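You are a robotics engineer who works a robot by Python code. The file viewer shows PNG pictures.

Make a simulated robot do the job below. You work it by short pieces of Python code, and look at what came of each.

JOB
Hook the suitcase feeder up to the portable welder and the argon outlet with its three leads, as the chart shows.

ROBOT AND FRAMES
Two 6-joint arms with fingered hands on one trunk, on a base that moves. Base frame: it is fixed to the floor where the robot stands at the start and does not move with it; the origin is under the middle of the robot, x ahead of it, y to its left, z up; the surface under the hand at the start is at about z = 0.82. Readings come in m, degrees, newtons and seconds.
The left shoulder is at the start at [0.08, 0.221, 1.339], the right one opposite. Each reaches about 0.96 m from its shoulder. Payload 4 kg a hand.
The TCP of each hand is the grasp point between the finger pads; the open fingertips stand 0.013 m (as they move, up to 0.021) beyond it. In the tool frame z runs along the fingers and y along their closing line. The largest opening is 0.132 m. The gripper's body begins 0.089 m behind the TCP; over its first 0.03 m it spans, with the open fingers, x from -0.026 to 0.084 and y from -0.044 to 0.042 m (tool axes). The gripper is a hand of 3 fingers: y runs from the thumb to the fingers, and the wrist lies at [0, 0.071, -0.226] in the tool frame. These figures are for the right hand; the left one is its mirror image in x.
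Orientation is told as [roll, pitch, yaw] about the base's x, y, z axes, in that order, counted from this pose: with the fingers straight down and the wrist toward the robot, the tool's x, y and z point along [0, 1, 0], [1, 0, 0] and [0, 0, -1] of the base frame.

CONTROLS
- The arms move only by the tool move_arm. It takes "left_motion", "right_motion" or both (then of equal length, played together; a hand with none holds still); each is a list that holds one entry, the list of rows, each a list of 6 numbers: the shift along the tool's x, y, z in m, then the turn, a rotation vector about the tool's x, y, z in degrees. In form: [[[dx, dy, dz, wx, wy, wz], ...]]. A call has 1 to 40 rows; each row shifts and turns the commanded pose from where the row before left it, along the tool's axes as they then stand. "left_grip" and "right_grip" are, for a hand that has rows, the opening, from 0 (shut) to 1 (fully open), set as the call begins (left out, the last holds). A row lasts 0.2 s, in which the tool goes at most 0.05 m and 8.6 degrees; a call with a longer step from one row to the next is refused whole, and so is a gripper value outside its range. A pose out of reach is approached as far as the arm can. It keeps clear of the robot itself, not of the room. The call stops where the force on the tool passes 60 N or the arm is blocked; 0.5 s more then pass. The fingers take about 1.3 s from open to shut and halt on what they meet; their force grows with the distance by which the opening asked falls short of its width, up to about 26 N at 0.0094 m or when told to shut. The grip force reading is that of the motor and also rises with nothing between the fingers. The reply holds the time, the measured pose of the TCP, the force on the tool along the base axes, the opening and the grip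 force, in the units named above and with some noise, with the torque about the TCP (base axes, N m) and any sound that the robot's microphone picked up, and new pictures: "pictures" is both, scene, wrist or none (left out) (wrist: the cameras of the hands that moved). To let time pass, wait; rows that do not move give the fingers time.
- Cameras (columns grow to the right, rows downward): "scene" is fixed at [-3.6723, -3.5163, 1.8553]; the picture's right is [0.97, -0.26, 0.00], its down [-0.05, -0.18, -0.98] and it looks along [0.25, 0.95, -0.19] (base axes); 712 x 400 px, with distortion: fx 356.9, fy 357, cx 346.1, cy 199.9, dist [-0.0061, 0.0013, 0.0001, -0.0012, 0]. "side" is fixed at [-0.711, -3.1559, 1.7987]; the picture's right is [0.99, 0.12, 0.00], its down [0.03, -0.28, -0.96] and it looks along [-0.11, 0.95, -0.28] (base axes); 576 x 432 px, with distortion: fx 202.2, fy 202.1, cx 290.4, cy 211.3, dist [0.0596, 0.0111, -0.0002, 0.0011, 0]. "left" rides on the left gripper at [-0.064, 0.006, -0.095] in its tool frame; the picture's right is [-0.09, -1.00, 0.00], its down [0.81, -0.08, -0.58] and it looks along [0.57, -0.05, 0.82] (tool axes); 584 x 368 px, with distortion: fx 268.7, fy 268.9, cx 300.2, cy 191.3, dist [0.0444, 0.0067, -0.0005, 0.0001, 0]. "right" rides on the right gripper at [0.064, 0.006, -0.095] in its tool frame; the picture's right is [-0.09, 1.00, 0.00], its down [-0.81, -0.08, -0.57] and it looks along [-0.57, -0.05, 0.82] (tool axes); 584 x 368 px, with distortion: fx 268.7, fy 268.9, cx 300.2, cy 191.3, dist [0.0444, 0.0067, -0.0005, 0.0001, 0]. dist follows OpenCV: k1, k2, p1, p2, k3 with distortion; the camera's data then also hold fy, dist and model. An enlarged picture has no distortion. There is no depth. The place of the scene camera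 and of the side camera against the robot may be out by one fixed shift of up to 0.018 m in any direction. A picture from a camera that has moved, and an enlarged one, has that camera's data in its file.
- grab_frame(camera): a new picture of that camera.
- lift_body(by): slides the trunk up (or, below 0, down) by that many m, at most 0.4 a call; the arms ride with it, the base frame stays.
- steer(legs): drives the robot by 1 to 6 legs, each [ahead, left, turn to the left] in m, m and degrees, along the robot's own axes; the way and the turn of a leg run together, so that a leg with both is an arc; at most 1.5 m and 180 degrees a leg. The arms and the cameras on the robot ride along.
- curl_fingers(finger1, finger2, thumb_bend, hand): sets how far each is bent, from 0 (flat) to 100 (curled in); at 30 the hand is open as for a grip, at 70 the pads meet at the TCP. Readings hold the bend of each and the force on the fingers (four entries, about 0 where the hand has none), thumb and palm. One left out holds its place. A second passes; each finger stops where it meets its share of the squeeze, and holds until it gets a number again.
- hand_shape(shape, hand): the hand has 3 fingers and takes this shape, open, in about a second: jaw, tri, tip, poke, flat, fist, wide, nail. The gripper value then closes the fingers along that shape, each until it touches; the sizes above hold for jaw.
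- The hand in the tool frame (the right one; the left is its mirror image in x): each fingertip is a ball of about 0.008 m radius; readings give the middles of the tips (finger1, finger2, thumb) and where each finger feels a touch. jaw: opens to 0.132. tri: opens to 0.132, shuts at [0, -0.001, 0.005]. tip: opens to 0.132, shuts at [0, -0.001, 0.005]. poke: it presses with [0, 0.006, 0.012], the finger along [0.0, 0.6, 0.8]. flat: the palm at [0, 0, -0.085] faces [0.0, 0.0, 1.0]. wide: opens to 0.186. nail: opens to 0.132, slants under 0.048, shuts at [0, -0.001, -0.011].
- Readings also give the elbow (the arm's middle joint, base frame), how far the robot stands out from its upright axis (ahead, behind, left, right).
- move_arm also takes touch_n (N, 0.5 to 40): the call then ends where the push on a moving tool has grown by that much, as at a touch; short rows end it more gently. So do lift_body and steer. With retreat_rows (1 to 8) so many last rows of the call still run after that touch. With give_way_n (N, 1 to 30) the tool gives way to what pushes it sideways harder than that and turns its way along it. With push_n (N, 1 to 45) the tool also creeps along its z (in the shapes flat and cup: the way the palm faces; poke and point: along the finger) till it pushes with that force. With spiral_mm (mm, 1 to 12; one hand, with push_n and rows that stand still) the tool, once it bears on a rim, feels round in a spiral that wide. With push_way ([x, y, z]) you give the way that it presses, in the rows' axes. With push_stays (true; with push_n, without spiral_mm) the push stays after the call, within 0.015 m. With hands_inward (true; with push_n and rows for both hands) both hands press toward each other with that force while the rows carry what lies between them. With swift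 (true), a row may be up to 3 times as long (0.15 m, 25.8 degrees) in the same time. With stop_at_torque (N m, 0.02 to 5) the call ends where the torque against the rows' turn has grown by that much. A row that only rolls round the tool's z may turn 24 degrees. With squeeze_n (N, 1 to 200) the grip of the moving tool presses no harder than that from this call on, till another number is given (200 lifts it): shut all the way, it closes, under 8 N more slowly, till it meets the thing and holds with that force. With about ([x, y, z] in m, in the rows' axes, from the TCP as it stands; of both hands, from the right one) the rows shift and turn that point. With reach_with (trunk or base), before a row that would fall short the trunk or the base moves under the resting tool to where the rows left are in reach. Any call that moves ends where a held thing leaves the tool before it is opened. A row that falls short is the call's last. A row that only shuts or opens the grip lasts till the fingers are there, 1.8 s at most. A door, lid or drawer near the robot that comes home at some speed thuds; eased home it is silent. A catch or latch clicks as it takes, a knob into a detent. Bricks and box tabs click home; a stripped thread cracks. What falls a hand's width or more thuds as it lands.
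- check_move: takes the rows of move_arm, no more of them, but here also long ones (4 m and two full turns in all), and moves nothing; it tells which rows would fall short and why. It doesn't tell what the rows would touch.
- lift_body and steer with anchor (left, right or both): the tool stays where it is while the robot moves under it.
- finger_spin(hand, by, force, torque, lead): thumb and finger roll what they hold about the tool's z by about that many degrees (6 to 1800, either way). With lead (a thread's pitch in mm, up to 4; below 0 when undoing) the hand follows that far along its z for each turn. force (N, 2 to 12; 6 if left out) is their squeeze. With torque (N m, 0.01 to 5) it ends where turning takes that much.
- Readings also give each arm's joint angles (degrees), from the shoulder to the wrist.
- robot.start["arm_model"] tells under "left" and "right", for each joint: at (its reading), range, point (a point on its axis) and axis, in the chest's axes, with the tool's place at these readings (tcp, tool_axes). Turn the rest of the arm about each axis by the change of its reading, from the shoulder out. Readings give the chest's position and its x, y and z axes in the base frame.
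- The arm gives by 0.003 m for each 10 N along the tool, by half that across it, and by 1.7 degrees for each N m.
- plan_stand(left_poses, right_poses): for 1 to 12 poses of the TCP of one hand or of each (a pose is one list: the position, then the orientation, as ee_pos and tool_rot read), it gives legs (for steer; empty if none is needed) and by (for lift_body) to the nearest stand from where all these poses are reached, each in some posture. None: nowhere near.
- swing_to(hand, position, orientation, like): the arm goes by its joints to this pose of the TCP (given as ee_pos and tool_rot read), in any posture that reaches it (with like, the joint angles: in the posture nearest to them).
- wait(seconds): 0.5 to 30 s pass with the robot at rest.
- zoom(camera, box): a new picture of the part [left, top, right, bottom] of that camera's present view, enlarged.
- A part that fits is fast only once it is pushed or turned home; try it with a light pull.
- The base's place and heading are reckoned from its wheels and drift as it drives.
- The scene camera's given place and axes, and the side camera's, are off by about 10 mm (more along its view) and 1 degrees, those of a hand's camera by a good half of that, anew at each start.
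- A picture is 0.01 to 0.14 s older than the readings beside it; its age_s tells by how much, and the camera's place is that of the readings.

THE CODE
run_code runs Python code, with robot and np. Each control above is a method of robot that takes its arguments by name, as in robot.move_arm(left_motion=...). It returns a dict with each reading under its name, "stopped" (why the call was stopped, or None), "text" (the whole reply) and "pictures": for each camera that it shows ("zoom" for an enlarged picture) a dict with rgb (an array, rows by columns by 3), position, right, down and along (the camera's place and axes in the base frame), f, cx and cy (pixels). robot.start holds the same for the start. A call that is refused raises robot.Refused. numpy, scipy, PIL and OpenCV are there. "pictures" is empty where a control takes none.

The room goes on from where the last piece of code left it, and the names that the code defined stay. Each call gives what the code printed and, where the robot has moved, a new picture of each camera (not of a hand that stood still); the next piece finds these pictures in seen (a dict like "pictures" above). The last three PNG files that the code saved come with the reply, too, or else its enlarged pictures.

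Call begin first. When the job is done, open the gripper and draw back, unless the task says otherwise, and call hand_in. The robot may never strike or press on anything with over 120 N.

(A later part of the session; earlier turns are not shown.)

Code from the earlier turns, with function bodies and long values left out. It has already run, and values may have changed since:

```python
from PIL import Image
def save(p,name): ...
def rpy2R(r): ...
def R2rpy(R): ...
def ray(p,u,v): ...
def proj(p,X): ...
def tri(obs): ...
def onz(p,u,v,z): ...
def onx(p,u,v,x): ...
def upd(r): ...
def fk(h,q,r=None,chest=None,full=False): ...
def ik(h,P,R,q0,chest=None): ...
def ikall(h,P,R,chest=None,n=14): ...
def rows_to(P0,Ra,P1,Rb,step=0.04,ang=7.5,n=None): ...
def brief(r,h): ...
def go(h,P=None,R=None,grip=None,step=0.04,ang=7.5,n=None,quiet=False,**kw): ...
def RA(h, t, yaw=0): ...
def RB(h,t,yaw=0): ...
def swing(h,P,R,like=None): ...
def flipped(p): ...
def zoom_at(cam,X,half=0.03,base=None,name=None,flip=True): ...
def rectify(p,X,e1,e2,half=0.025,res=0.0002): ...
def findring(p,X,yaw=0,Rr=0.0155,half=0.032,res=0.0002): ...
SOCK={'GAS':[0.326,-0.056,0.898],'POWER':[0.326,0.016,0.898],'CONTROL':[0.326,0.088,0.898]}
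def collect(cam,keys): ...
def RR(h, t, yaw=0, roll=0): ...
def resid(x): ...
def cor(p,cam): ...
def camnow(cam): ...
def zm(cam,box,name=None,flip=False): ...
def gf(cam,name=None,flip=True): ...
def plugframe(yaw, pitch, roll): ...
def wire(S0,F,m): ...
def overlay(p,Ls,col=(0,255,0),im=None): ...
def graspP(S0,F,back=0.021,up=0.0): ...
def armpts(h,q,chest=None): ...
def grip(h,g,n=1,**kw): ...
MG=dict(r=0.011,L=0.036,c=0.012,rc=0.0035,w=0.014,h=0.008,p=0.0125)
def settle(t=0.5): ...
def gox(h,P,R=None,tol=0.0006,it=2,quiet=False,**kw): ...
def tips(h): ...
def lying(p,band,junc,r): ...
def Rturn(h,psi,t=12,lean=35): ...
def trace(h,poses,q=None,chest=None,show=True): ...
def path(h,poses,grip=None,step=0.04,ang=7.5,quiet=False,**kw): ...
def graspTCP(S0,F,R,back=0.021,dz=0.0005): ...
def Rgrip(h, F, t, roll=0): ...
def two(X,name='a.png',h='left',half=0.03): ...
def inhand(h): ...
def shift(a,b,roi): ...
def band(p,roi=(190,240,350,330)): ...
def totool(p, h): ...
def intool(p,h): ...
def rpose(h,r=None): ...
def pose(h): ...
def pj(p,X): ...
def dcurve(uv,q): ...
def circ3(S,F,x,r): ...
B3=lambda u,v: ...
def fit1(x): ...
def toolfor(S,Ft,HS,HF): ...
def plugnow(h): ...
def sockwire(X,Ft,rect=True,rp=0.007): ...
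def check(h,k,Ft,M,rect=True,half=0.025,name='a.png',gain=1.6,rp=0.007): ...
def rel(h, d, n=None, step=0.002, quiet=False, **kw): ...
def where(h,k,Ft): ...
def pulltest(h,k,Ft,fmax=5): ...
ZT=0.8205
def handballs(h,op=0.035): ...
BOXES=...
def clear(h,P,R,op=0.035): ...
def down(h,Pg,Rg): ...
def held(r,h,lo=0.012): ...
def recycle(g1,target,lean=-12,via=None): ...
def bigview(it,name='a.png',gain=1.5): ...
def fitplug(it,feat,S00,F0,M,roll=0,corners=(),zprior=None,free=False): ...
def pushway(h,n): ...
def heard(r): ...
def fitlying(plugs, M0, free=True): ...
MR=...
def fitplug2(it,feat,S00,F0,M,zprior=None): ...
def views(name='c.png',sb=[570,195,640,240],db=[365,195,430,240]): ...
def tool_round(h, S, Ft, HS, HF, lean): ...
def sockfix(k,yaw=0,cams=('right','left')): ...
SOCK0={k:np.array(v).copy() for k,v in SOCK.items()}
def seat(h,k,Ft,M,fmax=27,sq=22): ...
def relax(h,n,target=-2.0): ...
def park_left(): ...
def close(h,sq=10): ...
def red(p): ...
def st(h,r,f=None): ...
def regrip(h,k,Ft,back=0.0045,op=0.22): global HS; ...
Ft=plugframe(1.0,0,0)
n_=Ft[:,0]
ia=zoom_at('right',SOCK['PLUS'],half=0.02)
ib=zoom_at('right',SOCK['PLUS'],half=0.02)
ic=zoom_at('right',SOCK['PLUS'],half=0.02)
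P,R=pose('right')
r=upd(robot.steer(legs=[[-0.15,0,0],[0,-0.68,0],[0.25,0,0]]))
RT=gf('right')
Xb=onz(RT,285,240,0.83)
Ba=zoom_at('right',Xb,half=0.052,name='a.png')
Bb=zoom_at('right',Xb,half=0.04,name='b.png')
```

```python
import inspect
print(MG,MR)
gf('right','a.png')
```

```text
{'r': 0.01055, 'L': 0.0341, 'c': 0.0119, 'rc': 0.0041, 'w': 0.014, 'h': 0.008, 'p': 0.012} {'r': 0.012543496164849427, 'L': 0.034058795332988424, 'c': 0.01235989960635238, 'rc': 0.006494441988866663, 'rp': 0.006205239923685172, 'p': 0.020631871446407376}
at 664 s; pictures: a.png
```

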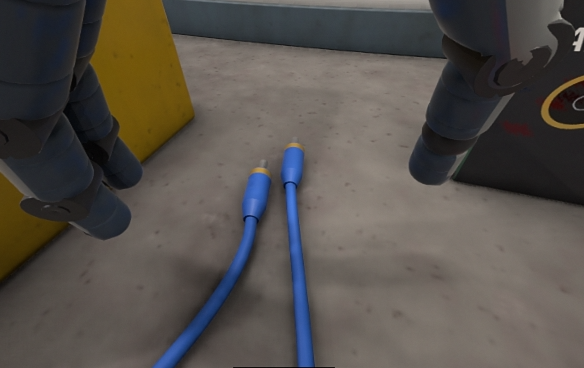

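```python
for nm,z in (('a.png',Ba),('b.png',Bb)):
    print(z['rgb'].shape,z['position'])
fa1=dict(cone=[(219,345),(240,340),(263,346)],rear=[(209,292),(244,281),(280,294)],sh=[(216,175),(250,156),(283,178)],tip=[(241,122),(252,113),(264,122)])
fa2=dict(cone=[(320,209),(340,201),(361,208)],rear=[(307,168),(338,155),(371,166)],sh=[(305,72),(335,52),(366,70)],tip=[(323,30),(334,21),(345,29)])
fb1=dict(cone=[(184,332),(213,318),(243,338)],rear=[(180,280),(226,255),(272,285)],sh=[(207,165),(250,139),(291,172)],tip=[(247,120),(262,109),(277,120)])
fb2=dict(cone=[(334,208),(361,192),(387,210)],rear=[(324,166),(365,140),(406,168)],sh=[(337,72),(376,47),(413,76)],tip=[(365,36),(379,26),(393,36)])
M0=dict(r=0.009,L=0.034,c=0.013,rc=0.0055,rp=0.0035,p=0.017)
g1=onz(Ba,250,175,ZT+0.009);g2=onz(Ba,335,70,ZT+0.009);print(g1,g2)
MB,pl=fitlying([(g1,15,[(Ba,fa1),(Bb,fb1)]),(g2,22,[(Ba,fa2),(Bb,fb2)])],M0,True);print(pl)
for nm,z in (('a.png',Ba),('b.png',Bb)):
    im=None
    for S,y in pl: im=overlay(z,wire(S,plugframe(y,0,0),MB),im=im)
    Image.fromarray(np.hstack([z['rgb'],im])).save(nm)
```

```text
(372, 584, 3) [ 0.4334 -0.2484  1.0159]
(372, 584, 3) [ 0.3737 -0.2903  0.9797]
[ 0.5176 -0.2152  0.8295] [ 0.5582 -0.2309  0.8295]
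{'r': 0.0094, 'L': 0.0334, 'c': 0.0132, 'rc': 0.0062, 'rp': 0.0038, 'p': 0.0171} res 3.7
[(array([ 0.5195, -0.2162,  0.8289]), 14.224665742430236), (array([ 0.5592, -0.2324,  0.8287]), 13.751272177922225)]
at 664 s; pictures: a.png, b.png
```

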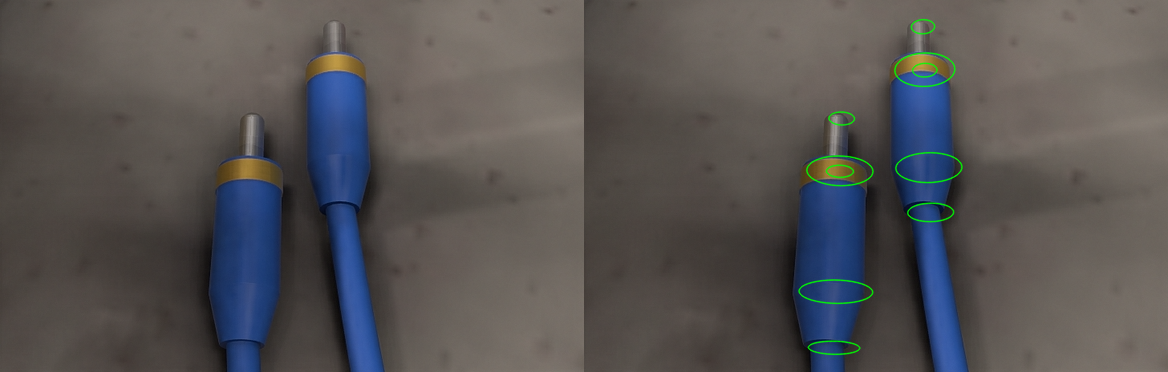

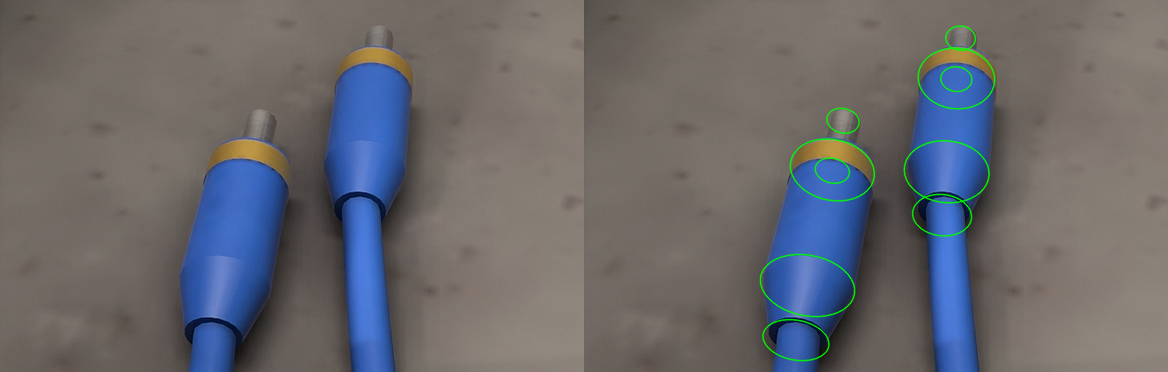

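```python
MB.update(r=0.0095,L=0.034,c=0.0125,rc=0.0058,rp=0.0037,p=0.017)
F1=plugframe(14,0,0);S1=pl[0][0].copy();S2=pl[1][0].copy()
Rp=Rgrip('right',F1,8,roll=6)
r=go('right',[0.535,-0.205,0.875],Rp,grip=0.3,step=0.015)
r=settle()
print({k:v for k,v in r.items() if k.startswith('right')})
print(clear('right',np.array([0.54,-0.19,0.835]),Rp,0.3))
z=zoom_at('right',(S1+S2)/2-[0.015,0,0],half=0.06)
im=None
for S,y in pl: im=overlay(z,wire(S,plugframe(y,0,0),MB),im=im)
Image.fromarray(im).save('a.png')
```

```text
right t 666.2 pos [0.5339, -0.2044, 0.8746] rot [-8.0, -6.0, 104.0] F [0.1, 0.5, -0.5] T [0.01, -0.03, 0.03] open 0.0376 gf 0.2 q [-16.5, 36.8, 0.0, 38.5, -36.1, -73.4, -73.6] stopped None
  >> right joints allow a turn about the tool's z of: [20.0, -80.0]
  >> stops so far: 1
{'right_ee_pos': [0.5342, -0.2041, 0.8747], 'right_tool_rot': [-8.0, -6.0, 104.0], 'right_contact_force': [-0.4, 0.0, -0.1], 'right_mean force': [-0.26, 0.09, 0.24], 'right_ft_torque': [-0.02, 0.0, -0.01], 'right_opening': 0.0374, 'right_grasp_force': 0.1, 'right_shape': 'jaw', 'right_bend': [58.0, 58.0, 59.0], 'right_finger forces': [0.1, 0.0, 0.0, 0.0, 0.1, 0.0], 'right_fingertips': [[0.0119, 0.0275, 0.0047], [-0.0119, 0.0288, 0.0053], [-0.0002, -0.0283, 0.0039]], 'right_joint angles': [-16.5, 36.8, 0.0, 38.5, -36.1, -73.5, -73.7], 'right_elbow': [0.1808, -0.2597, 1.2298]}
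[(-0.015, 10, 'outlets'), (-0.013, 2, 'feeder'), (-0.013, 6, 'feeder')]
at 667 s; pictures: scene, right, side, a.png
```

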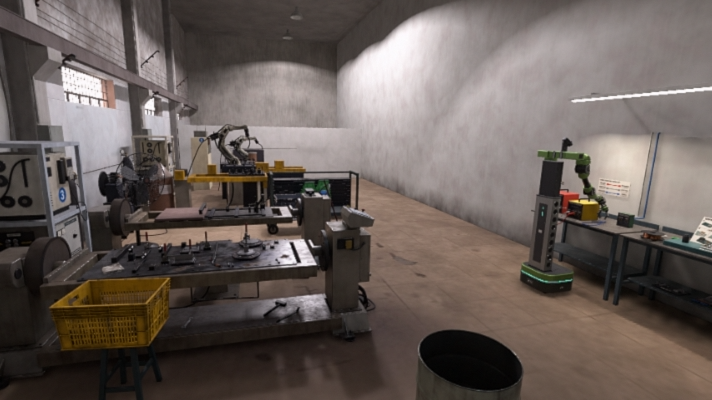

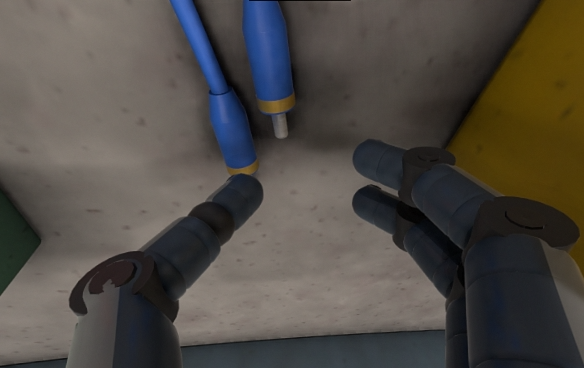

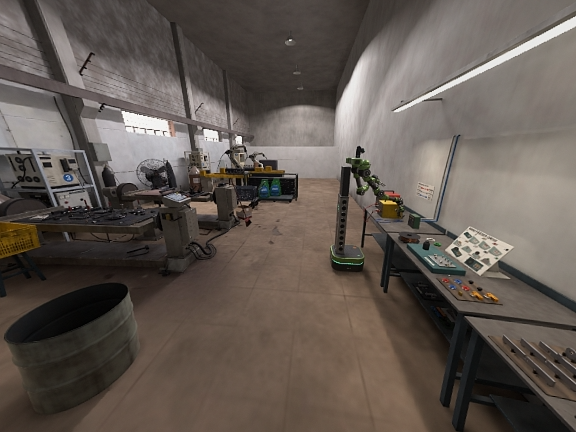

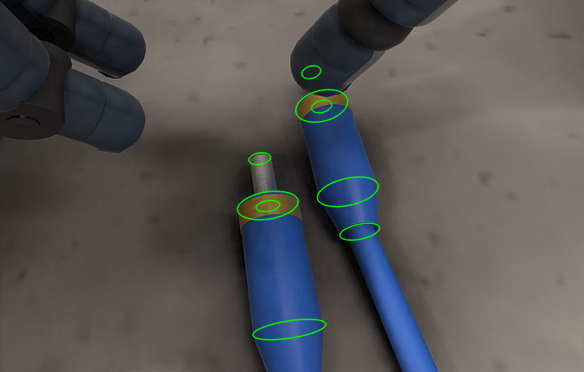

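```python
print(BOXES)
print(pose('right'))
```

```text
{'feeder': ([0.3243, -0.102, 0.82], [0.61, 0.126, 1.04]), 'welder': ([0.417, 0.283, 0.82], [0.72, 0.565, 1.09]), 'outlets': ([0.5745, -0.505, 0.82], [0.648, -0.359, 0.99]), 'fh': ([0.38, -0.005, 1.04], [0.56, 0.03, 1.085])}
(array([ 0.5349, -0.2042,  0.8758]), array([[-0.9648, -0.2389,  0.1102],
       [-0.2241,  0.9657,  0.1314],
       [-0.1378,  0.1021, -0.9852]]))
at 667 s; pictures: none, as the robot has not moved
```

```python
for i,b in enumerate(handballs('right',0.035)): print(i,np.round(b[0],3),b[1])
BOXES0=dict(BOXES)
for roll in (0,3,6,10,15):
    Rq=Rgrip('right',F1,8,roll=roll)
    T=S1+F1@np.array([0.029,-0.003,0.003])
    P=T-Rq@np.array([0,-0.0283,0.0039])
    print(roll,P,clear('right',P,Rq,0.037))
for S in (S1,S2,S2+[0.005,-0.03,0]):
    Rq=Rgrip('right',F1,8,roll=2);P=graspTCP(S,F1,Rq);print(P,clear('right',P,Rq,0.037))
views('b.png',[560,150,680,240],[350,180,440,250])
```

```text
0 [-0.012  0.026  0.005] 0.0085
1 [-0.012  0.044 -0.008] 0.0115
2 [-0.012  0.061 -0.035] 0.013
3 [-0.012  0.04  -0.08 ] 0.013
4 [0.012 0.026 0.005] 0.0085
5 [ 0.012  0.044 -0.008] 0.0115
6 [ 0.012  0.061 -0.035] 0.013
7 [ 0.012  0.04  -0.08 ] 0.013
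8 [ 0.    -0.026  0.004] 0.0085
9 [ 0.    -0.042 -0.012] 0.01
10 [ 0.    -0.056 -0.04 ] 0.015
11 [ 0.    -0.035 -0.085] 0.016
12 [ 0.     0.    -0.115] 0.038
13 [ 0.     0.025 -0.165] 0.04
14 [-0.033  0.01  -0.13 ] 0.014
15 [ 0.068  0.006 -0.1  ] 0.02
16 [ 0.     0.071 -0.226] 0.058
0 [ 0.5409 -0.1848  0.8358] [(-0.0289, 16, 'feeder'), (0.0084, 2, 'feeder'), (0.0142, 6, 'feeder')]
3 [ 0.541  -0.185   0.8373] [(-0.0168, 16, 'feeder'), (0.0106, 2, 'feeder'), (0.0162, 6, 'feeder')]
6 [ 0.5411 -0.1853  0.8387] [(-0.0045, 16, 'feeder'), (0.013, 2, 'feeder'), (0.0184, 6, 'feeder')]
10 [ 0.5412 -0.1859  0.8407] [(0.0118, 16, 'feeder'), (0.0165, 2, 'feeder'), (0.0217, 6, 'feeder')]
15 [ 0.5414 -0.1867  0.843 ] [(0.0215, 2, 'feeder'), (0.0264, 6, 'feeder'), (0.0313, 1, 'feeder')]
[ 0.4985 -0.2216  0.8342] [(0.011, 16, 'feeder'), (0.0465, 2, 'feeder'), (0.0522, 6, 'feeder')]
[ 0.5382 -0.2378  0.834 ] [(0.0266, 16, 'feeder'), (0.0544, 10, 'outlets'), (0.0627, 2, 'feeder')]
[ 0.5432 -0.2678  0.834 ] [(0.0256, 10, 'outlets'), (0.0441, 9, 'outlets'), (0.0455, 11, 'outlets')]
at 667 s; pictures: b.png
```

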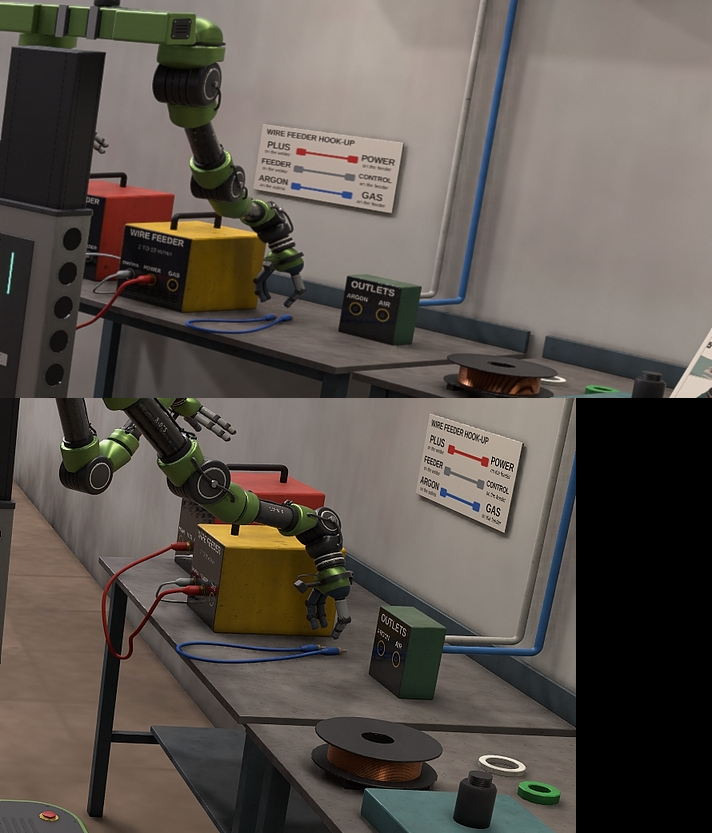

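```python
h='right'
Rq=Rgrip('right',F1,8,roll=15)
th=np.array([-0.0002,-0.0283,0.0039])
T=S1+F1@np.array([0.030,-0.002,0]);T[2]=ZT+0.0135
P=T-Rq@th
print(trace(h,[(P+[0,0,0.03],Rq),(P,Rq),(P+F1@[-0.008,-0.035,0],Rq)]))
r=gox(h,P+[0,0,0.025],Rq,step=0.01)
z=zoom_at('right',(S1+S2)/2,half=0.05)
r=rel(h,[0,0,-0.025],step=0.004,touch_n=3);r=settle()
print(pose(h)[0]+pose(h)[1]@th,T)
z=zoom_at('right',(S1+S2)/2,half=0.05,name='a.png')
```

```text
[ 0.542 -0.186  0.875] [-14.  42.  30. -27. -68. -76.] 0.0 el [ 0.21 -0.26  1.25] wr [ 0.509 -0.183  1.109]
[ 0.542 -0.186  0.845] [-14.  48.  12. -31. -57. -69.] 0.063 el [ 0.23 -0.26  1.28] wr [ 0.501 -0.185  1.081]
[ 0.543 -0.221  0.845] [-11.  48.  12. -30. -56. -72.] 0.017 el [ 0.24 -0.27  1.28] wr [ 0.507 -0.219  1.08 ]
0.06300750232480753
right t 670.3 pos [0.5416, -0.1853, 0.8699] rot [-8.0, -15.0, 104.1] F [0.1, 0.0, -0.2] T [-0.02, 0.0, 0.01] open 0.0374 gf 0.2 q [-14.4, 40.8, 0.0, 31.2, -27.4, -67.9, -75.7] stopped None
  >> right joints allow a turn about the tool's z of: [10.0, -70.0]
  >> stops so far: 1
right t 672.2 pos [0.5403, -0.1866, 0.8494] rot [-8.5, -14.8, 104.2] F [0.8, 0.8, -0.4] T [0.02, -0.03, 0.0] open 0.0374 gf 0.1 q [-14.5, 47.8, 0.0, 13.3, -30.5, -58.1, -69.4] stopped None
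  >> right hand out of reach, approached as far as the arm can: row 7 (row 7: the arm is stretched; short by 0.005 m and 0.0 degrees)
  >> right joints allow a turn about the tool's z of: [0.0, -70.0]
  >> stops so far: 1
[ 0.5478 -0.2121  0.8392] [ 0.549  -0.2109  0.834 ]
at 673 s; pictures: scene, right, side, a.png
```

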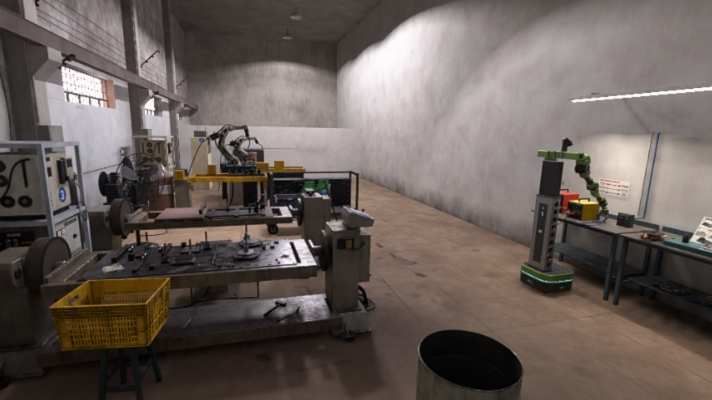

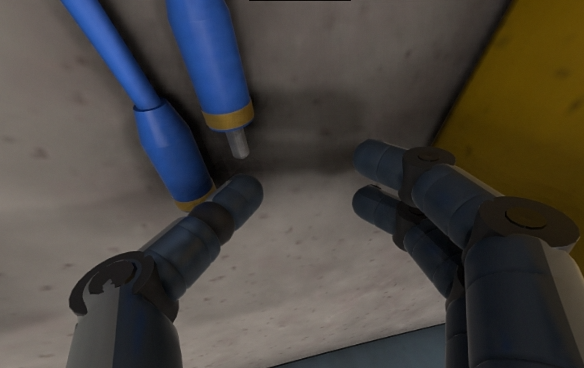

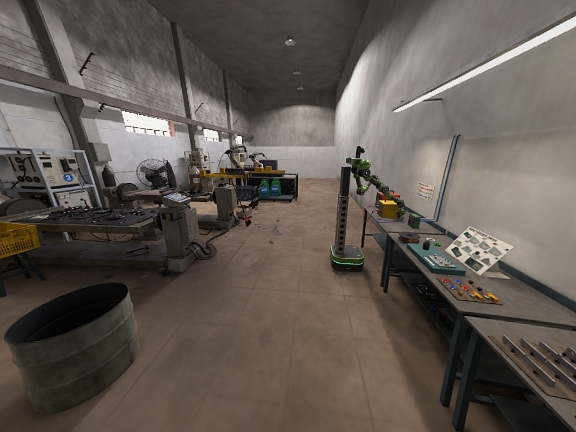

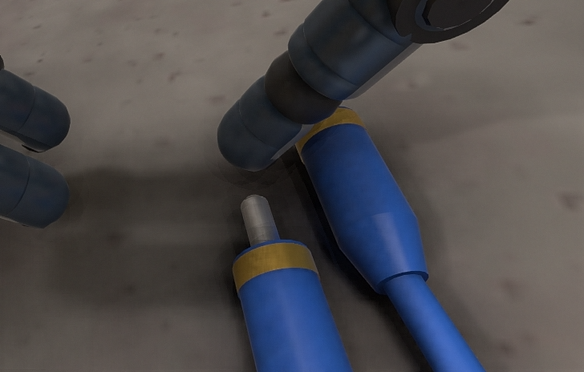

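```python
r=rel(h,[-0.01,0,0.03],step=0.01)
Rq=Rgrip('right',F1,8,roll=2)
r=go(h,[0.45,-0.24,0.895],Rq,step=0.02)
print(pose('left')[0])
r=upd(robot.steer(legs=[[0.07,0,0]]));print(r['text'][-900:])
r=gox(h,[0.52,-0.235,0.875],Rq,step=0.02)
z=zoom_at('right',(S1+S2)/2-[0.015,0,0],half=0.06);Bc=z
im=None
for S,y in pl: im=overlay(z,wire(S,plugframe(y,0,0),MB),im=im)
Image.fromarray(np.hstack([z['rgb'],im])).save('a.png')
```

```text
right t 674.1 pos [0.5293, -0.1872, 0.8814] rot [-8.4, -14.8, 104.2] F [-0.2, 0.7, -0.3] T [-0.03, -0.03, 0.02] open 0.0374 gf 0.0 q [-14.7, 34.9, 0.0, 43.9, -26.7, -73.8, -78.4] stopped None
  >> right joints allow a turn about the tool's z of: [20.0, -70.0]
  >> stops so far: 1
right t 675.8 pos [0.4509, -0.2409, 0.8942] rot [-8.1, -2.6, 104.0] F [0.1, 0.0, 0.2] T [-0.01, 0.0, 0.04] open 0.0374 gf 0.1 q [-16.9, 16.6, 0.0, 73.7, -38.0, -86.0, -82.2] stopped None
  >> right joints allow a turn about the tool's z of: [80.0, -80.0]
  >> stops so far: 1
[0.4345 0.4184 1.2281]
0.0004, -0.0752, 0.0042]]
left_joint angles: [31.2, 15.1, 0.0, 121.0, -23.9, -80.6, -95.9]
left_elbow: [0.1156, 0.1749, 1.1537]
right_ee_pos: [0.5147, -0.2417, 0.8958]
right_tool_rot: [-8.2, -2.6, 103.9]
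right_contact_force: [-0.1, -0.6, -0.5]
right_ft_torque: [0.02, 0.04, 0.02]
right_opening: 0.0374
right_grasp_force: 0.0
right_shape: jaw
right_bend: [58.0, 58.0, 59.0]
right_finger forces: [0.1, 0.0, 0.0, 0.1, 0.0, 0.0]
right_fingertips: [[0.0111, 0.028, 0.0068], [-0.0119, 0.0288, 0.0053], [-0.0002, -0.0283, 0.0039]]
right_joint angles: [-16.9, 16.5, 0.0, 73.8, -38.0, -86.0, -82.3]
right_elbow: [0.1436, -0.2949, 1.1611]
trunk travel left (down, up): [-0.759, 0.081]
robot x, y, heading: [-0.079, -0.1181, 0.6]
stands out: [0.619, 0.29, 0.617, 0.309]
chest position: [-0.0746, -0.1145, 1.5065]
chest axes: [[1.0, 0.0068, -0.001], [-0.0068, 1.0, -0.0008], [0.001, 0.0008, 1.0]]
stops so far: 1
right t 681.6 pos [0.5207, -0.2348, 0.876] rot [-7.9, -2.3, 104.1] F [0.3, -0.6, -0.2] T [0.0, 0.01, -0.02] open 0.0374 gf 0.0 q [-17.6, 18.0, 0.0, 68.5, -38.4, -83.6, -79.5] stopped None
  >> right joints allow a turn about the tool's z of: [270.0, -80.0]
  >> stops so far: 1
at 682 s; pictures: scene, right, left, side, a.png
```

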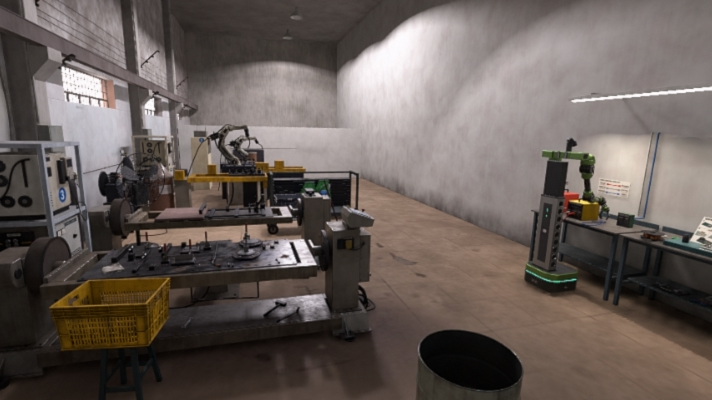

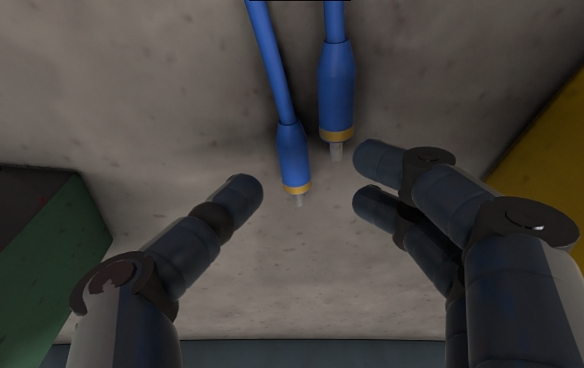

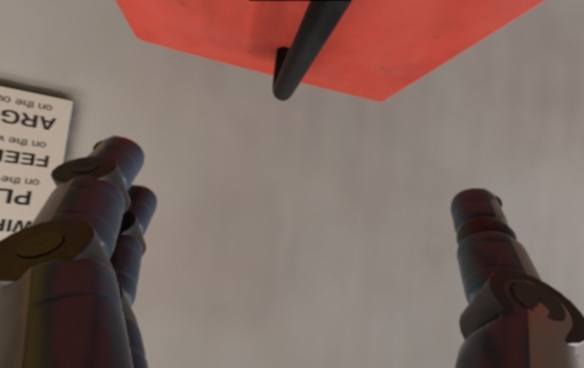

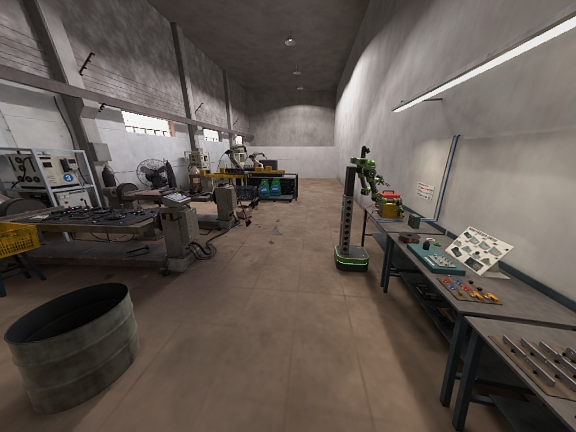

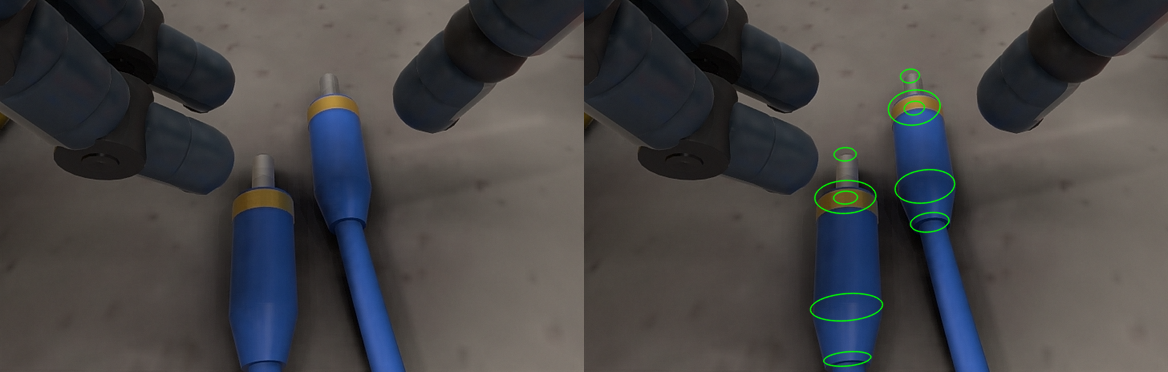

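```python
fr=np.array([0.0119,0.0275,0.005])
T=S1+F1@np.array([0.029,-0.003,0]);T[2]=ZT+0.0125
P=T-Rq@fr;Pe=P+F1@[-0.012,-0.037,0]
print(P,Pe,clear(h,P,Rq,0.037),clear(h,Pe,Rq,0.037),trace(h,[(P,Rq),(Pe,Rq)]))
r=gox(h,P+[0,0,0.022],Rq,step=0.01)
r=rel(h,[0,0,-0.022],step=0.004,touch_n=3);r=settle()
print(pose(h)[0]+pose(h)[1]@fr,T)
z=zoom_at('right',(S1+S2)/2,half=0.05,name='a.png')
if not r['stopped']:
    r=rel(h,F1@[0,-0.012,0],step=0.003,touch_n=5)
    if not r['stopped']: r=rel(h,F1@[-0.012,-0.025,0],step=0.003,touch_n=5)
    z=zoom_at('right',(S1+S2)/2+[0,-0.015,0],half=0.05,name='b.png')
```

```text
[ 0.566 -0.236  0.839] [-16.  30.  43. -41. -72. -72.] 0.0 el [ 0.22 -0.27  1.2 ] wr [ 0.52  -0.183  1.064]
[ 0.563 -0.275  0.839] [-12.  27.  48. -40. -71. -76.] 0.0 el [ 0.2  -0.29  1.19] wr [ 0.517 -0.222  1.064]
[ 0.5658 -0.2363  0.8386] [ 0.5631 -0.2751  0.8386] [(0.0264, 16, 'feeder'), (0.0502, 10, 'outlets'), (0.0612, 2, 'feeder')] [(0.0115, 10, 'outlets'), (0.0303, 11, 'outlets'), (0.0319, 9, 'outlets')] 1.7249499094629433e-11
right t 685.1 pos [0.5642, -0.2361, 0.8606] rot [-8.0, -2.1, 103.9] F [0.9, -0.7, 0.2] T [0.0, 0.02, -0.03] open 0.0374 gf 0.1 q [-16.1, 26.8, 0.0, 52.5, -39.5, -76.9, -75.9] stopped None
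  >> right joints allow a turn about the tool's z of: [50.0, -80.0]
  >> stops so far: 1
right t 686.8 pos [0.5641, -0.236, 0.8382] rot [-8.0, -2.1, 103.9] F [-0.1, -0.5, 0.0] T [-0.01, 0.0, 0.02] open 0.0374 gf 0.1 q [-16.3, 28.9, 0.0, 45.1, -40.4, -72.9, -72.3] stopped None
  >> right joints allow a turn about the tool's z of: [30.0, -80.0]
  >> stops so far: 1
[ 0.5487 -0.211   0.833 ] [ 0.5483 -0.2121  0.833 ]
right t 688.6 pos [0.5683, -0.2463, 0.8387] rot [-8.0, -2.1, 103.9] F [-1.3, 0.0, 0.1] T [0.0, 0.0, 0.02] open 0.0374 gf 0.0 q [-15.0, 29.0, 0.0, 44.9, -40.4, -72.1, -73.2] stopped None
  >> right joints allow a turn about the tool's z of: [30.0, -80.0]
  >> stops so far: 1
right t 691.0 pos [0.5614, -0.2749, 0.8392] rot [-8.0, -2.1, 103.9] F [0.7, 0.9, 0.0] T [-0.02, 0.01, -0.01] open 0.0374 gf 0.1 q [-12.2, 25.8, 0.0, 50.3, -40.0, -72.0, -76.8] stopped None
  >> right joints allow a turn about the tool's z of: [50.0, -70.0]
  >> stops so far: 1
at 691 s; pictures: scene, right, side, a.png, b.png
```

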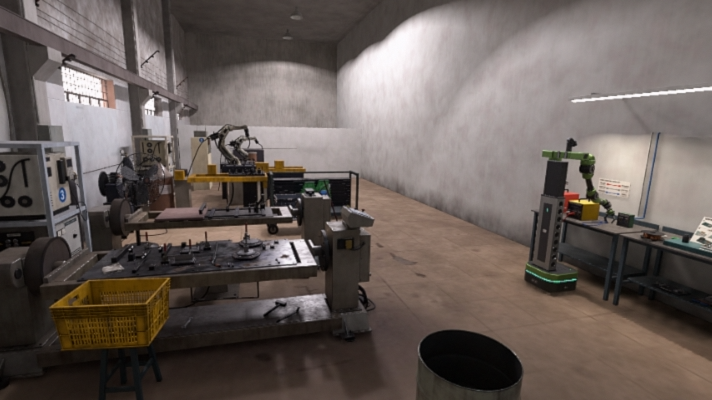

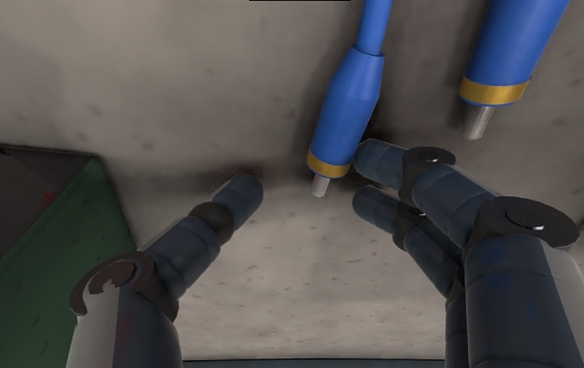

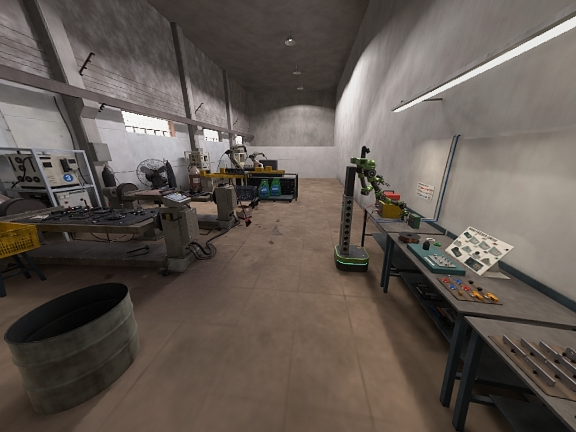

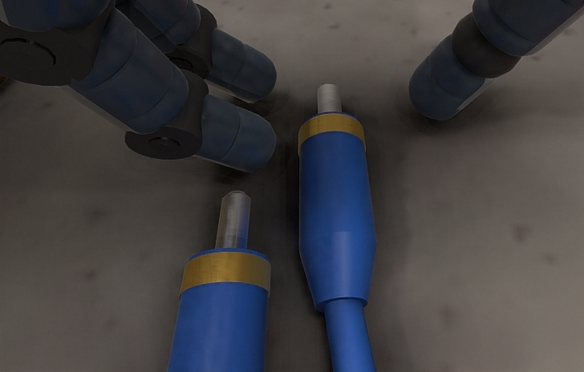

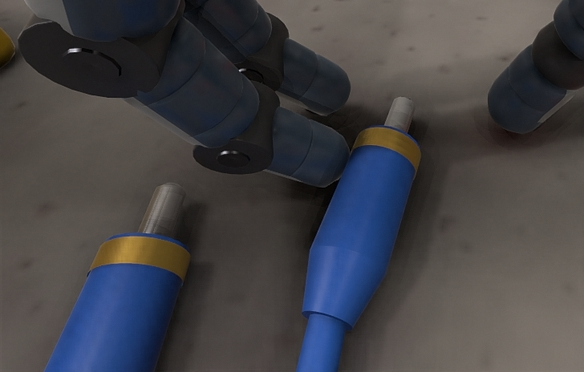

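```python
r=rel(h,F1@[0,0.007,0],step=0.003,quiet=True)
r=rel(h,[0,0,0.03],step=0.008,quiet=True)
r=gox(h,[0.53,-0.262,0.872],Rgrip(h,plugframe(8,0,0),8,2),step=0.01)
Bc=zoom_at('right',[0.55,-0.26,ZT+0.0095],half=0.04,name='a.png')
```

```text
right t 696.4 pos [0.5281, -0.2624, 0.8715] rot [-7.7, -2.2, 98.0] F [-0.6, 0.7, 0.2] T [-0.01, 0.03, 0.01] open 0.0374 gf 0.1 q [-14.8, 19.5, 0.0, 65.5, -38.8, -84.5, -76.3] stopped None
  >> stops so far: 1
at 696 s; pictures: scene, right, side, a.png
```

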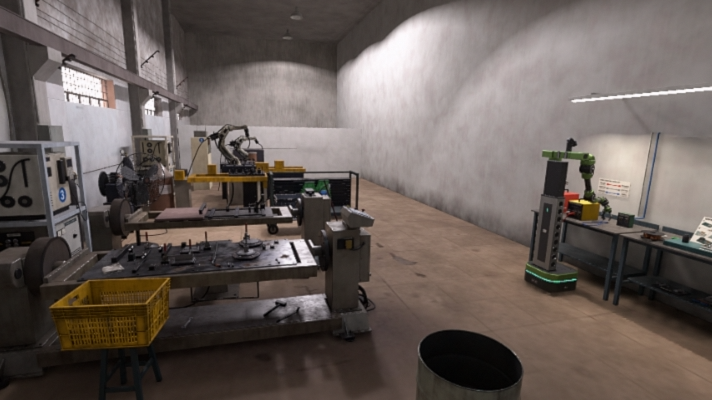

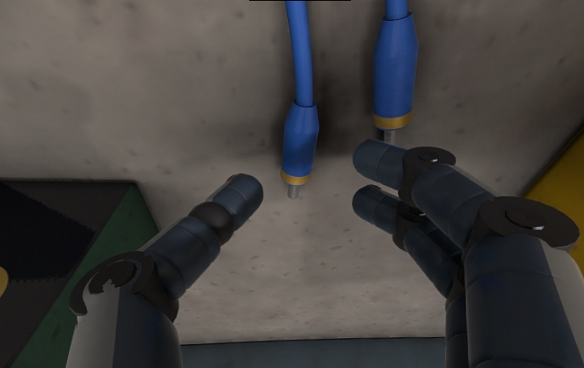

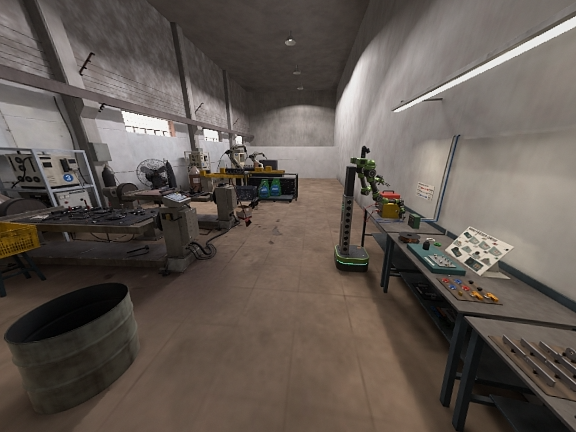

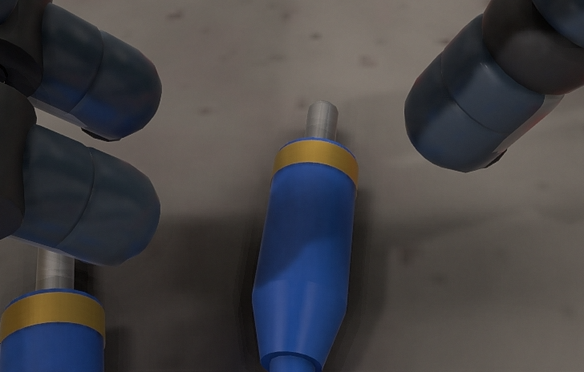

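```python
fc=dict(cone=[(260,362),(291,351),(323,368)],rear=[(253,295),(348,303)],sh=[(274,168),(318,138),(358,175)],tip=[(308,113),(323,101),(338,114)])
_,p2=fitlying([(np.array([0.56,-0.26,ZT+0.0095]),4,[(Bc,fc)])],MB,False);print(p2)
S2,y2=p2[0]
print(SOCK.keys(),SOCK0)
kA=[k for k in SOCK if 'arg' in k.lower()][0]
SOCK[kA]=SOCK0[kA]+[-0.008,-0.004,0]
obs=[]
for i,(P,R) in enumerate([([0.49,-0.30,0.90],RR(h,25,-40)),([0.50,-0.40,0.905],RR(h,25,0))]):
    print(clear(h,np.array(P),R,0.09),trace(h,[(np.array(P),R)]))
```

```text
{'r': 0.0095, 'L': 0.034, 'c': 0.0125, 'rc': 0.0058, 'rp': 0.0037, 'p': 0.017} res 1.3
[(array([ 0.5558, -0.2652,  0.8293]), -3.5844852709852257)]
dict_keys(['GAS', 'POWER', 'CONTROL', 'FEEDER', 'REMOTE', 'PLUS', 'MINUS', 'ARGON', 'AIR']) {'GAS': array([ 0.3244, -0.0601,  0.896 ]), 'POWER': array([0.3243, 0.012 , 0.8959]), 'CONTROL': array([0.3243, 0.0836, 0.8942]), 'FEEDER': array([0.4195, 0.3249, 0.8952]), 'REMOTE': array([0.4196, 0.3913, 0.895 ]), 'PLUS': array([0.418 , 0.4574, 0.895 ]), 'MINUS': array([0.4165, 0.5235, 0.8949]), 'ARGON': array([ 0.5746, -0.3954,  0.8958]), 'AIR': array([ 0.5745, -0.4674,  0.8959])}
[ 0.49 -0.3   0.9 ] [ -18.   16.   71.  -41. -110.  -29.] 0.0 el [ 0.14 -0.29  1.16] wr [ 0.462 -0.184  1.104]
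[(0.0467, 16, 'feeder'), (0.0913, 0, 'outlets'), (0.0944, 13, 'feeder')] 5.541948493449011e-12
[ 0.5   -0.4    0.905] [ -0.   3.  89. -42. -73. -74.] 0.0 el [ 0.06 -0.33  1.13] wr [ 0.405 -0.329  1.109]
[(0.0542, 0, 'outlets'), (0.0619, 1, 'outlets'), (0.0643, 8, 'outlets')] 1.969232164626919e-13
at 696 s; pictures: none, as the robot has not moved
```

```python
SOCK['AIR']=SOCK0['AIR']+[-0.008,-0.004,0]
obs={'ARGON':[],'AIR':[]};ims=[]
r=go(h,[0.50,-0.27,0.90],step=0.015,quiet=True,grip=0.8)
for i,(P,R) in enumerate([([0.49,-0.32,0.895],RR(h,25,-35)),([0.50,-0.43,0.895],RR(h,30,8))]):
    r=go(h,P,R,step=0.02);r=settle()
    ims.append(gf('right','b.png')['rgb'][::-1,::-1] if False else None)
    for k in obs:
        z=zoom_at('right',SOCK[k],half=0.035)
        if z is None: continue
        o,im=findring(z,SOCK[k])
        if o:
            d=o['X']-z['position'];Xs=z['position']+d*0.0312/np.mean(o['d'])
            print(k,o['X'],np.round(o['d'],4),o['n'],round(o['score'],2),'by size',Xs)
            obs[k].append((z,*pj(z,o['X'])[0]))
    gf('right','ab'[i]+'.png')
for k in obs:
    if len(obs[k])==2: print(k,tri(obs[k]))
```

```text
right t 699.4 pos [0.4879, -0.3181, 0.8949] rot [-25.0, -0.3, 54.9] F [0.2, 0.2, -0.8] T [-0.02, 0.0, -0.03] open 0.1037 gf 0.1 q [-15.7, 12.8, 0.0, 75.4, -42.8, -105.8, -35.0] stopped None
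  >> right joints allow a turn about the tool's z of: [220.0, -130.0]
  >> stops so far: 1
ARGON [ 0.5666 -0.4074  0.8946] [0.0321 0.0326] 72 0.72 by size [ 0.5609 -0.4021  0.8967]
AIR [ 0.5665 -0.4831  0.8941] [0.0323 0.0331] 72 0.71 by size [ 0.5591 -0.4728  0.8968]
right t 701.6 pos [0.4993, -0.4265, 0.8965] rot [-30.1, -0.4, 98.3] F [0.1, -0.3, -1.1] T [-0.02, 0.03, 0.02] open 0.1037 gf 0.1 q [6.4, -1.2, 0.0, 91.1, -38.3, -57.8, -81.5] stopped None
  >> right joints allow a turn about the tool's z of: [280.0, -50.0]
  >> stops so far: 1
ARGON [ 0.5666 -0.4008  0.8947] [0.0316 0.0318] 72 0.7 by size [ 0.564  -0.4014  0.8954]
AIR [ 0.5665 -0.4743  0.8944] [0.0319 0.0321] 72 0.71 by size [ 0.5624 -0.4735  0.8956]
ARGON (array([ 0.5609, -0.4021,  0.8965]), [0.0002, 0.0002])
AIR (array([ 0.5591, -0.4728,  0.8967]), [0.0002, 0.0002])
at 702 s; pictures: scene, right, side, a.png, b.png
```

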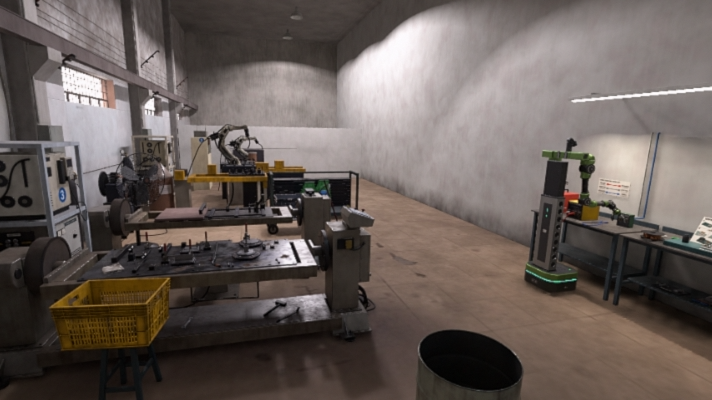

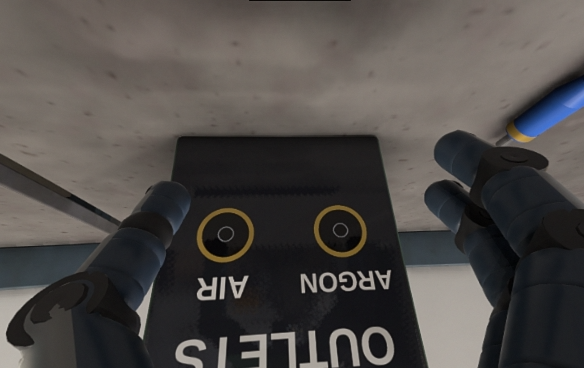

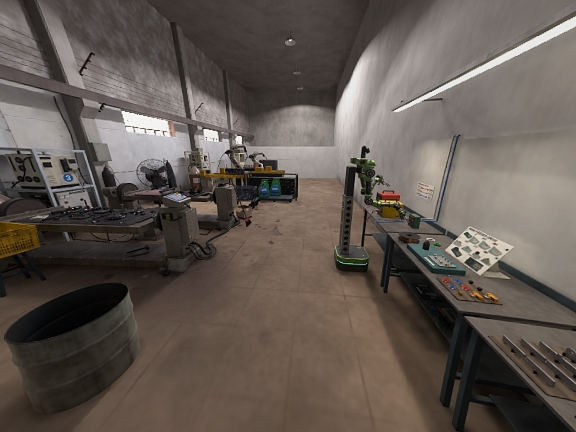

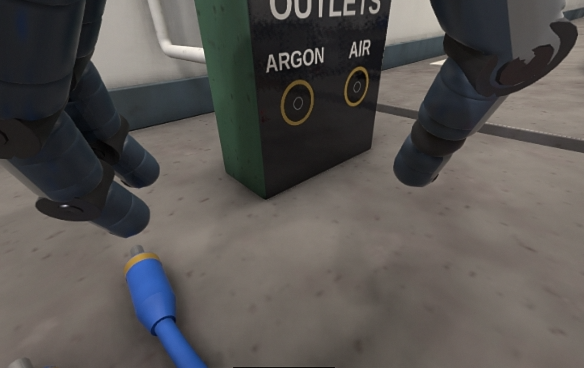

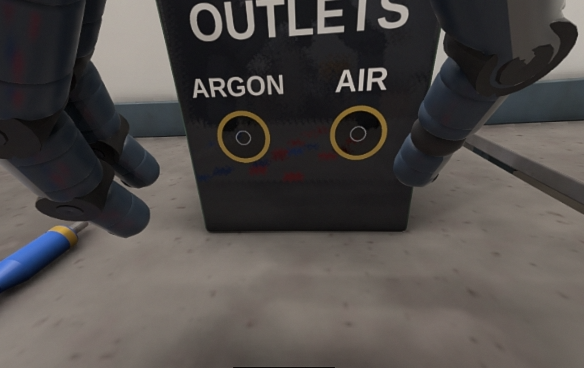

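```python
SOCK['ARGON']=np.array([0.562,-0.4018,0.896])
dA=SOCK['ARGON']-SOCK0['ARGON'];BOXES['outlets']=tuple(list(np.array(b)+dA*[1,1,0]) for b in BOXES0['outlets'])
F2=plugframe(y2,0,0);Rg=Rgrip(h,F2,8,2.5);Pg=graspTCP(S2,F2,Rg,back=0.0195)
print(Pg,clear(h,Pg,Rg,0.037),trace(h,[(Pg,Rg)]))
r=go(h,[0.48,-0.33,0.895],Rg,step=0.02,quiet=True,grip=0.3)
r=go(h,Pg+[-0.01,0,0.05],Rg,step=0.02,quiet=True)
r=gox(h,Pg+[0,0,0.022],Rg,step=0.01)
Bd=zoom_at('right',S2-0.015*F2[:,0],half=0.035)
Image.fromarray(np.hstack([Bd['rgb'],overlay(Bd,wire(S2,F2,MB))])).save('a.png')
```

```text
[ 0.536 -0.264  0.835] [-15.  27.  48. -38. -83. -61.] 0.0 el [ 0.2  -0.28  1.19] wr [ 0.508 -0.201  1.061]
[ 0.5356 -0.2642  0.8346] [(0.0411, 10, 'outlets'), (0.0434, 16, 'feeder'), (0.056, 9, 'outlets')] 5.91922323900402e-15
right t 709.9 pos [0.5332, -0.2622, 0.8566] rot [-8.0, -2.6, 86.5] F [0.2, -0.4, -0.3] T [0.02, 0.0, 0.01] open 0.0396 gf 0.1 q [-14.6, 23.6, 0.0, 56.9, -37.6, -87.5, -64.3] stopped None
  >> right joints allow a turn about the tool's z of: [250.0, -90.0]
  >> stops so far: 1
at 710 s; pictures: scene, right, side, a.png
```

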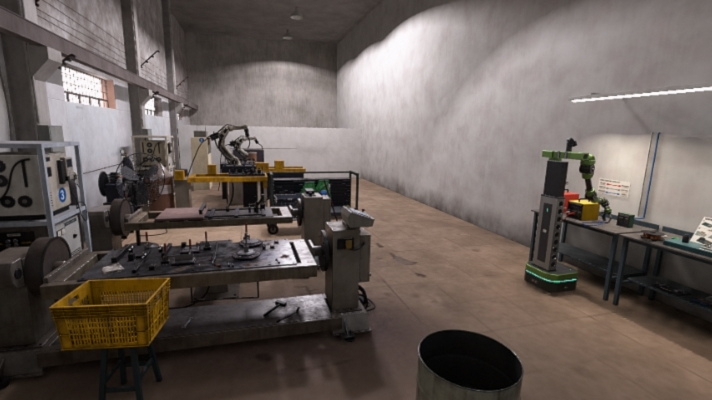

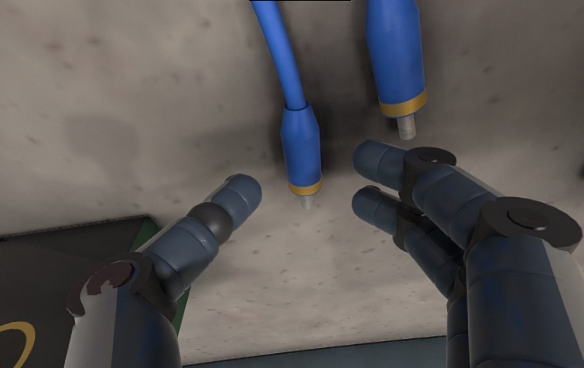

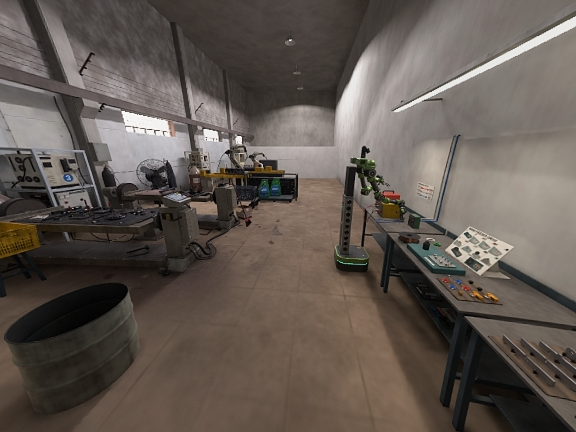

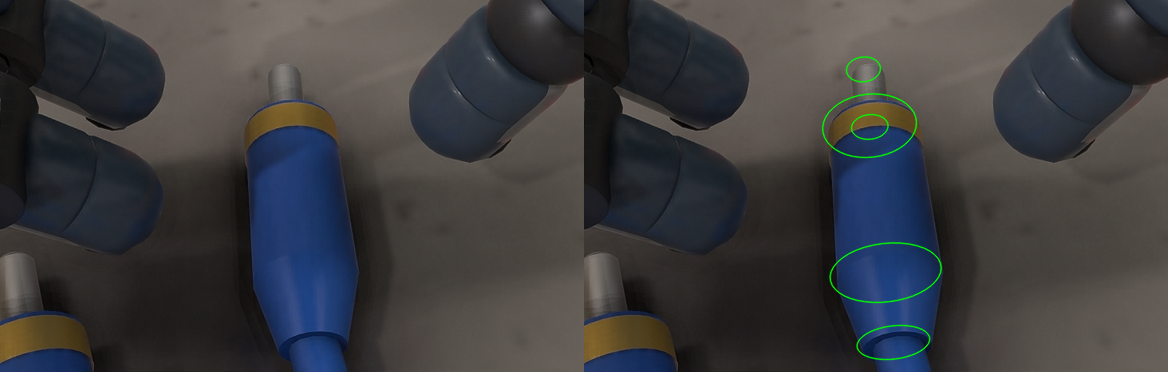

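```python
Pg=Pg+[-0.0005,-0.0005,0]
r=grip(h,0.21)
r=down(h,Pg,Rg)
z0=inhand(h)
r=close(h,10)
z1=inhand(h)
r=rel(h,[0,0,0.007],step=0.0015);print(held(r,h),r[h+'_finger forces'],r[h+'_opening'])
z2=inhand(h)
Image.fromarray(np.vstack([z['rgb'][::-1,::-1] if False else z['rgb'] for z in (z0,z1,z2)])).save('a.png')
```

```text
right t 715.5 pos [0.5354, -0.2646, 0.8368] rot [-7.8, -2.4, 86.4] F [-0.8, 0.8, 0.3] T [-0.03, -0.01, -0.02] open 0.0276 gf 0.0 q [-14.4, 25.2, 0.0, 50.8, -37.9, -84.0, -61.8] stopped None
  >> stops so far: 1
want [ 0.5351 -0.2647  0.8346] got [ 0.5356 -0.2658  0.8365] [0.0, 0.0, 0.0, 0.1, 0.6, 0.0]
closed 0.0133 [7.1, 4.8, 0.0, 0.0, 10.0, 0.0] [-0.3, 0.5, 2.0] None
right t 719.1 pos [0.5347, -0.2657, 0.8411] rot [-7.8, -2.5, 86.5] F [0.4, -0.1, -1.1] T [0.01, -0.01, 0.0] open 0.0133 gf 10.0 q [-14.3, 24.8, 0.0, 52.4, -37.8, -84.9, -62.6] stopped None
  >> right joints allow a turn about the tool's z of: [250.0, -90.0]
  >> stops so far: 1
True [5.0, 4.7, 0.1, 0.1, 9.4, 0.0] 0.0133
at 719 s; pictures: scene, right, side, a.png
```

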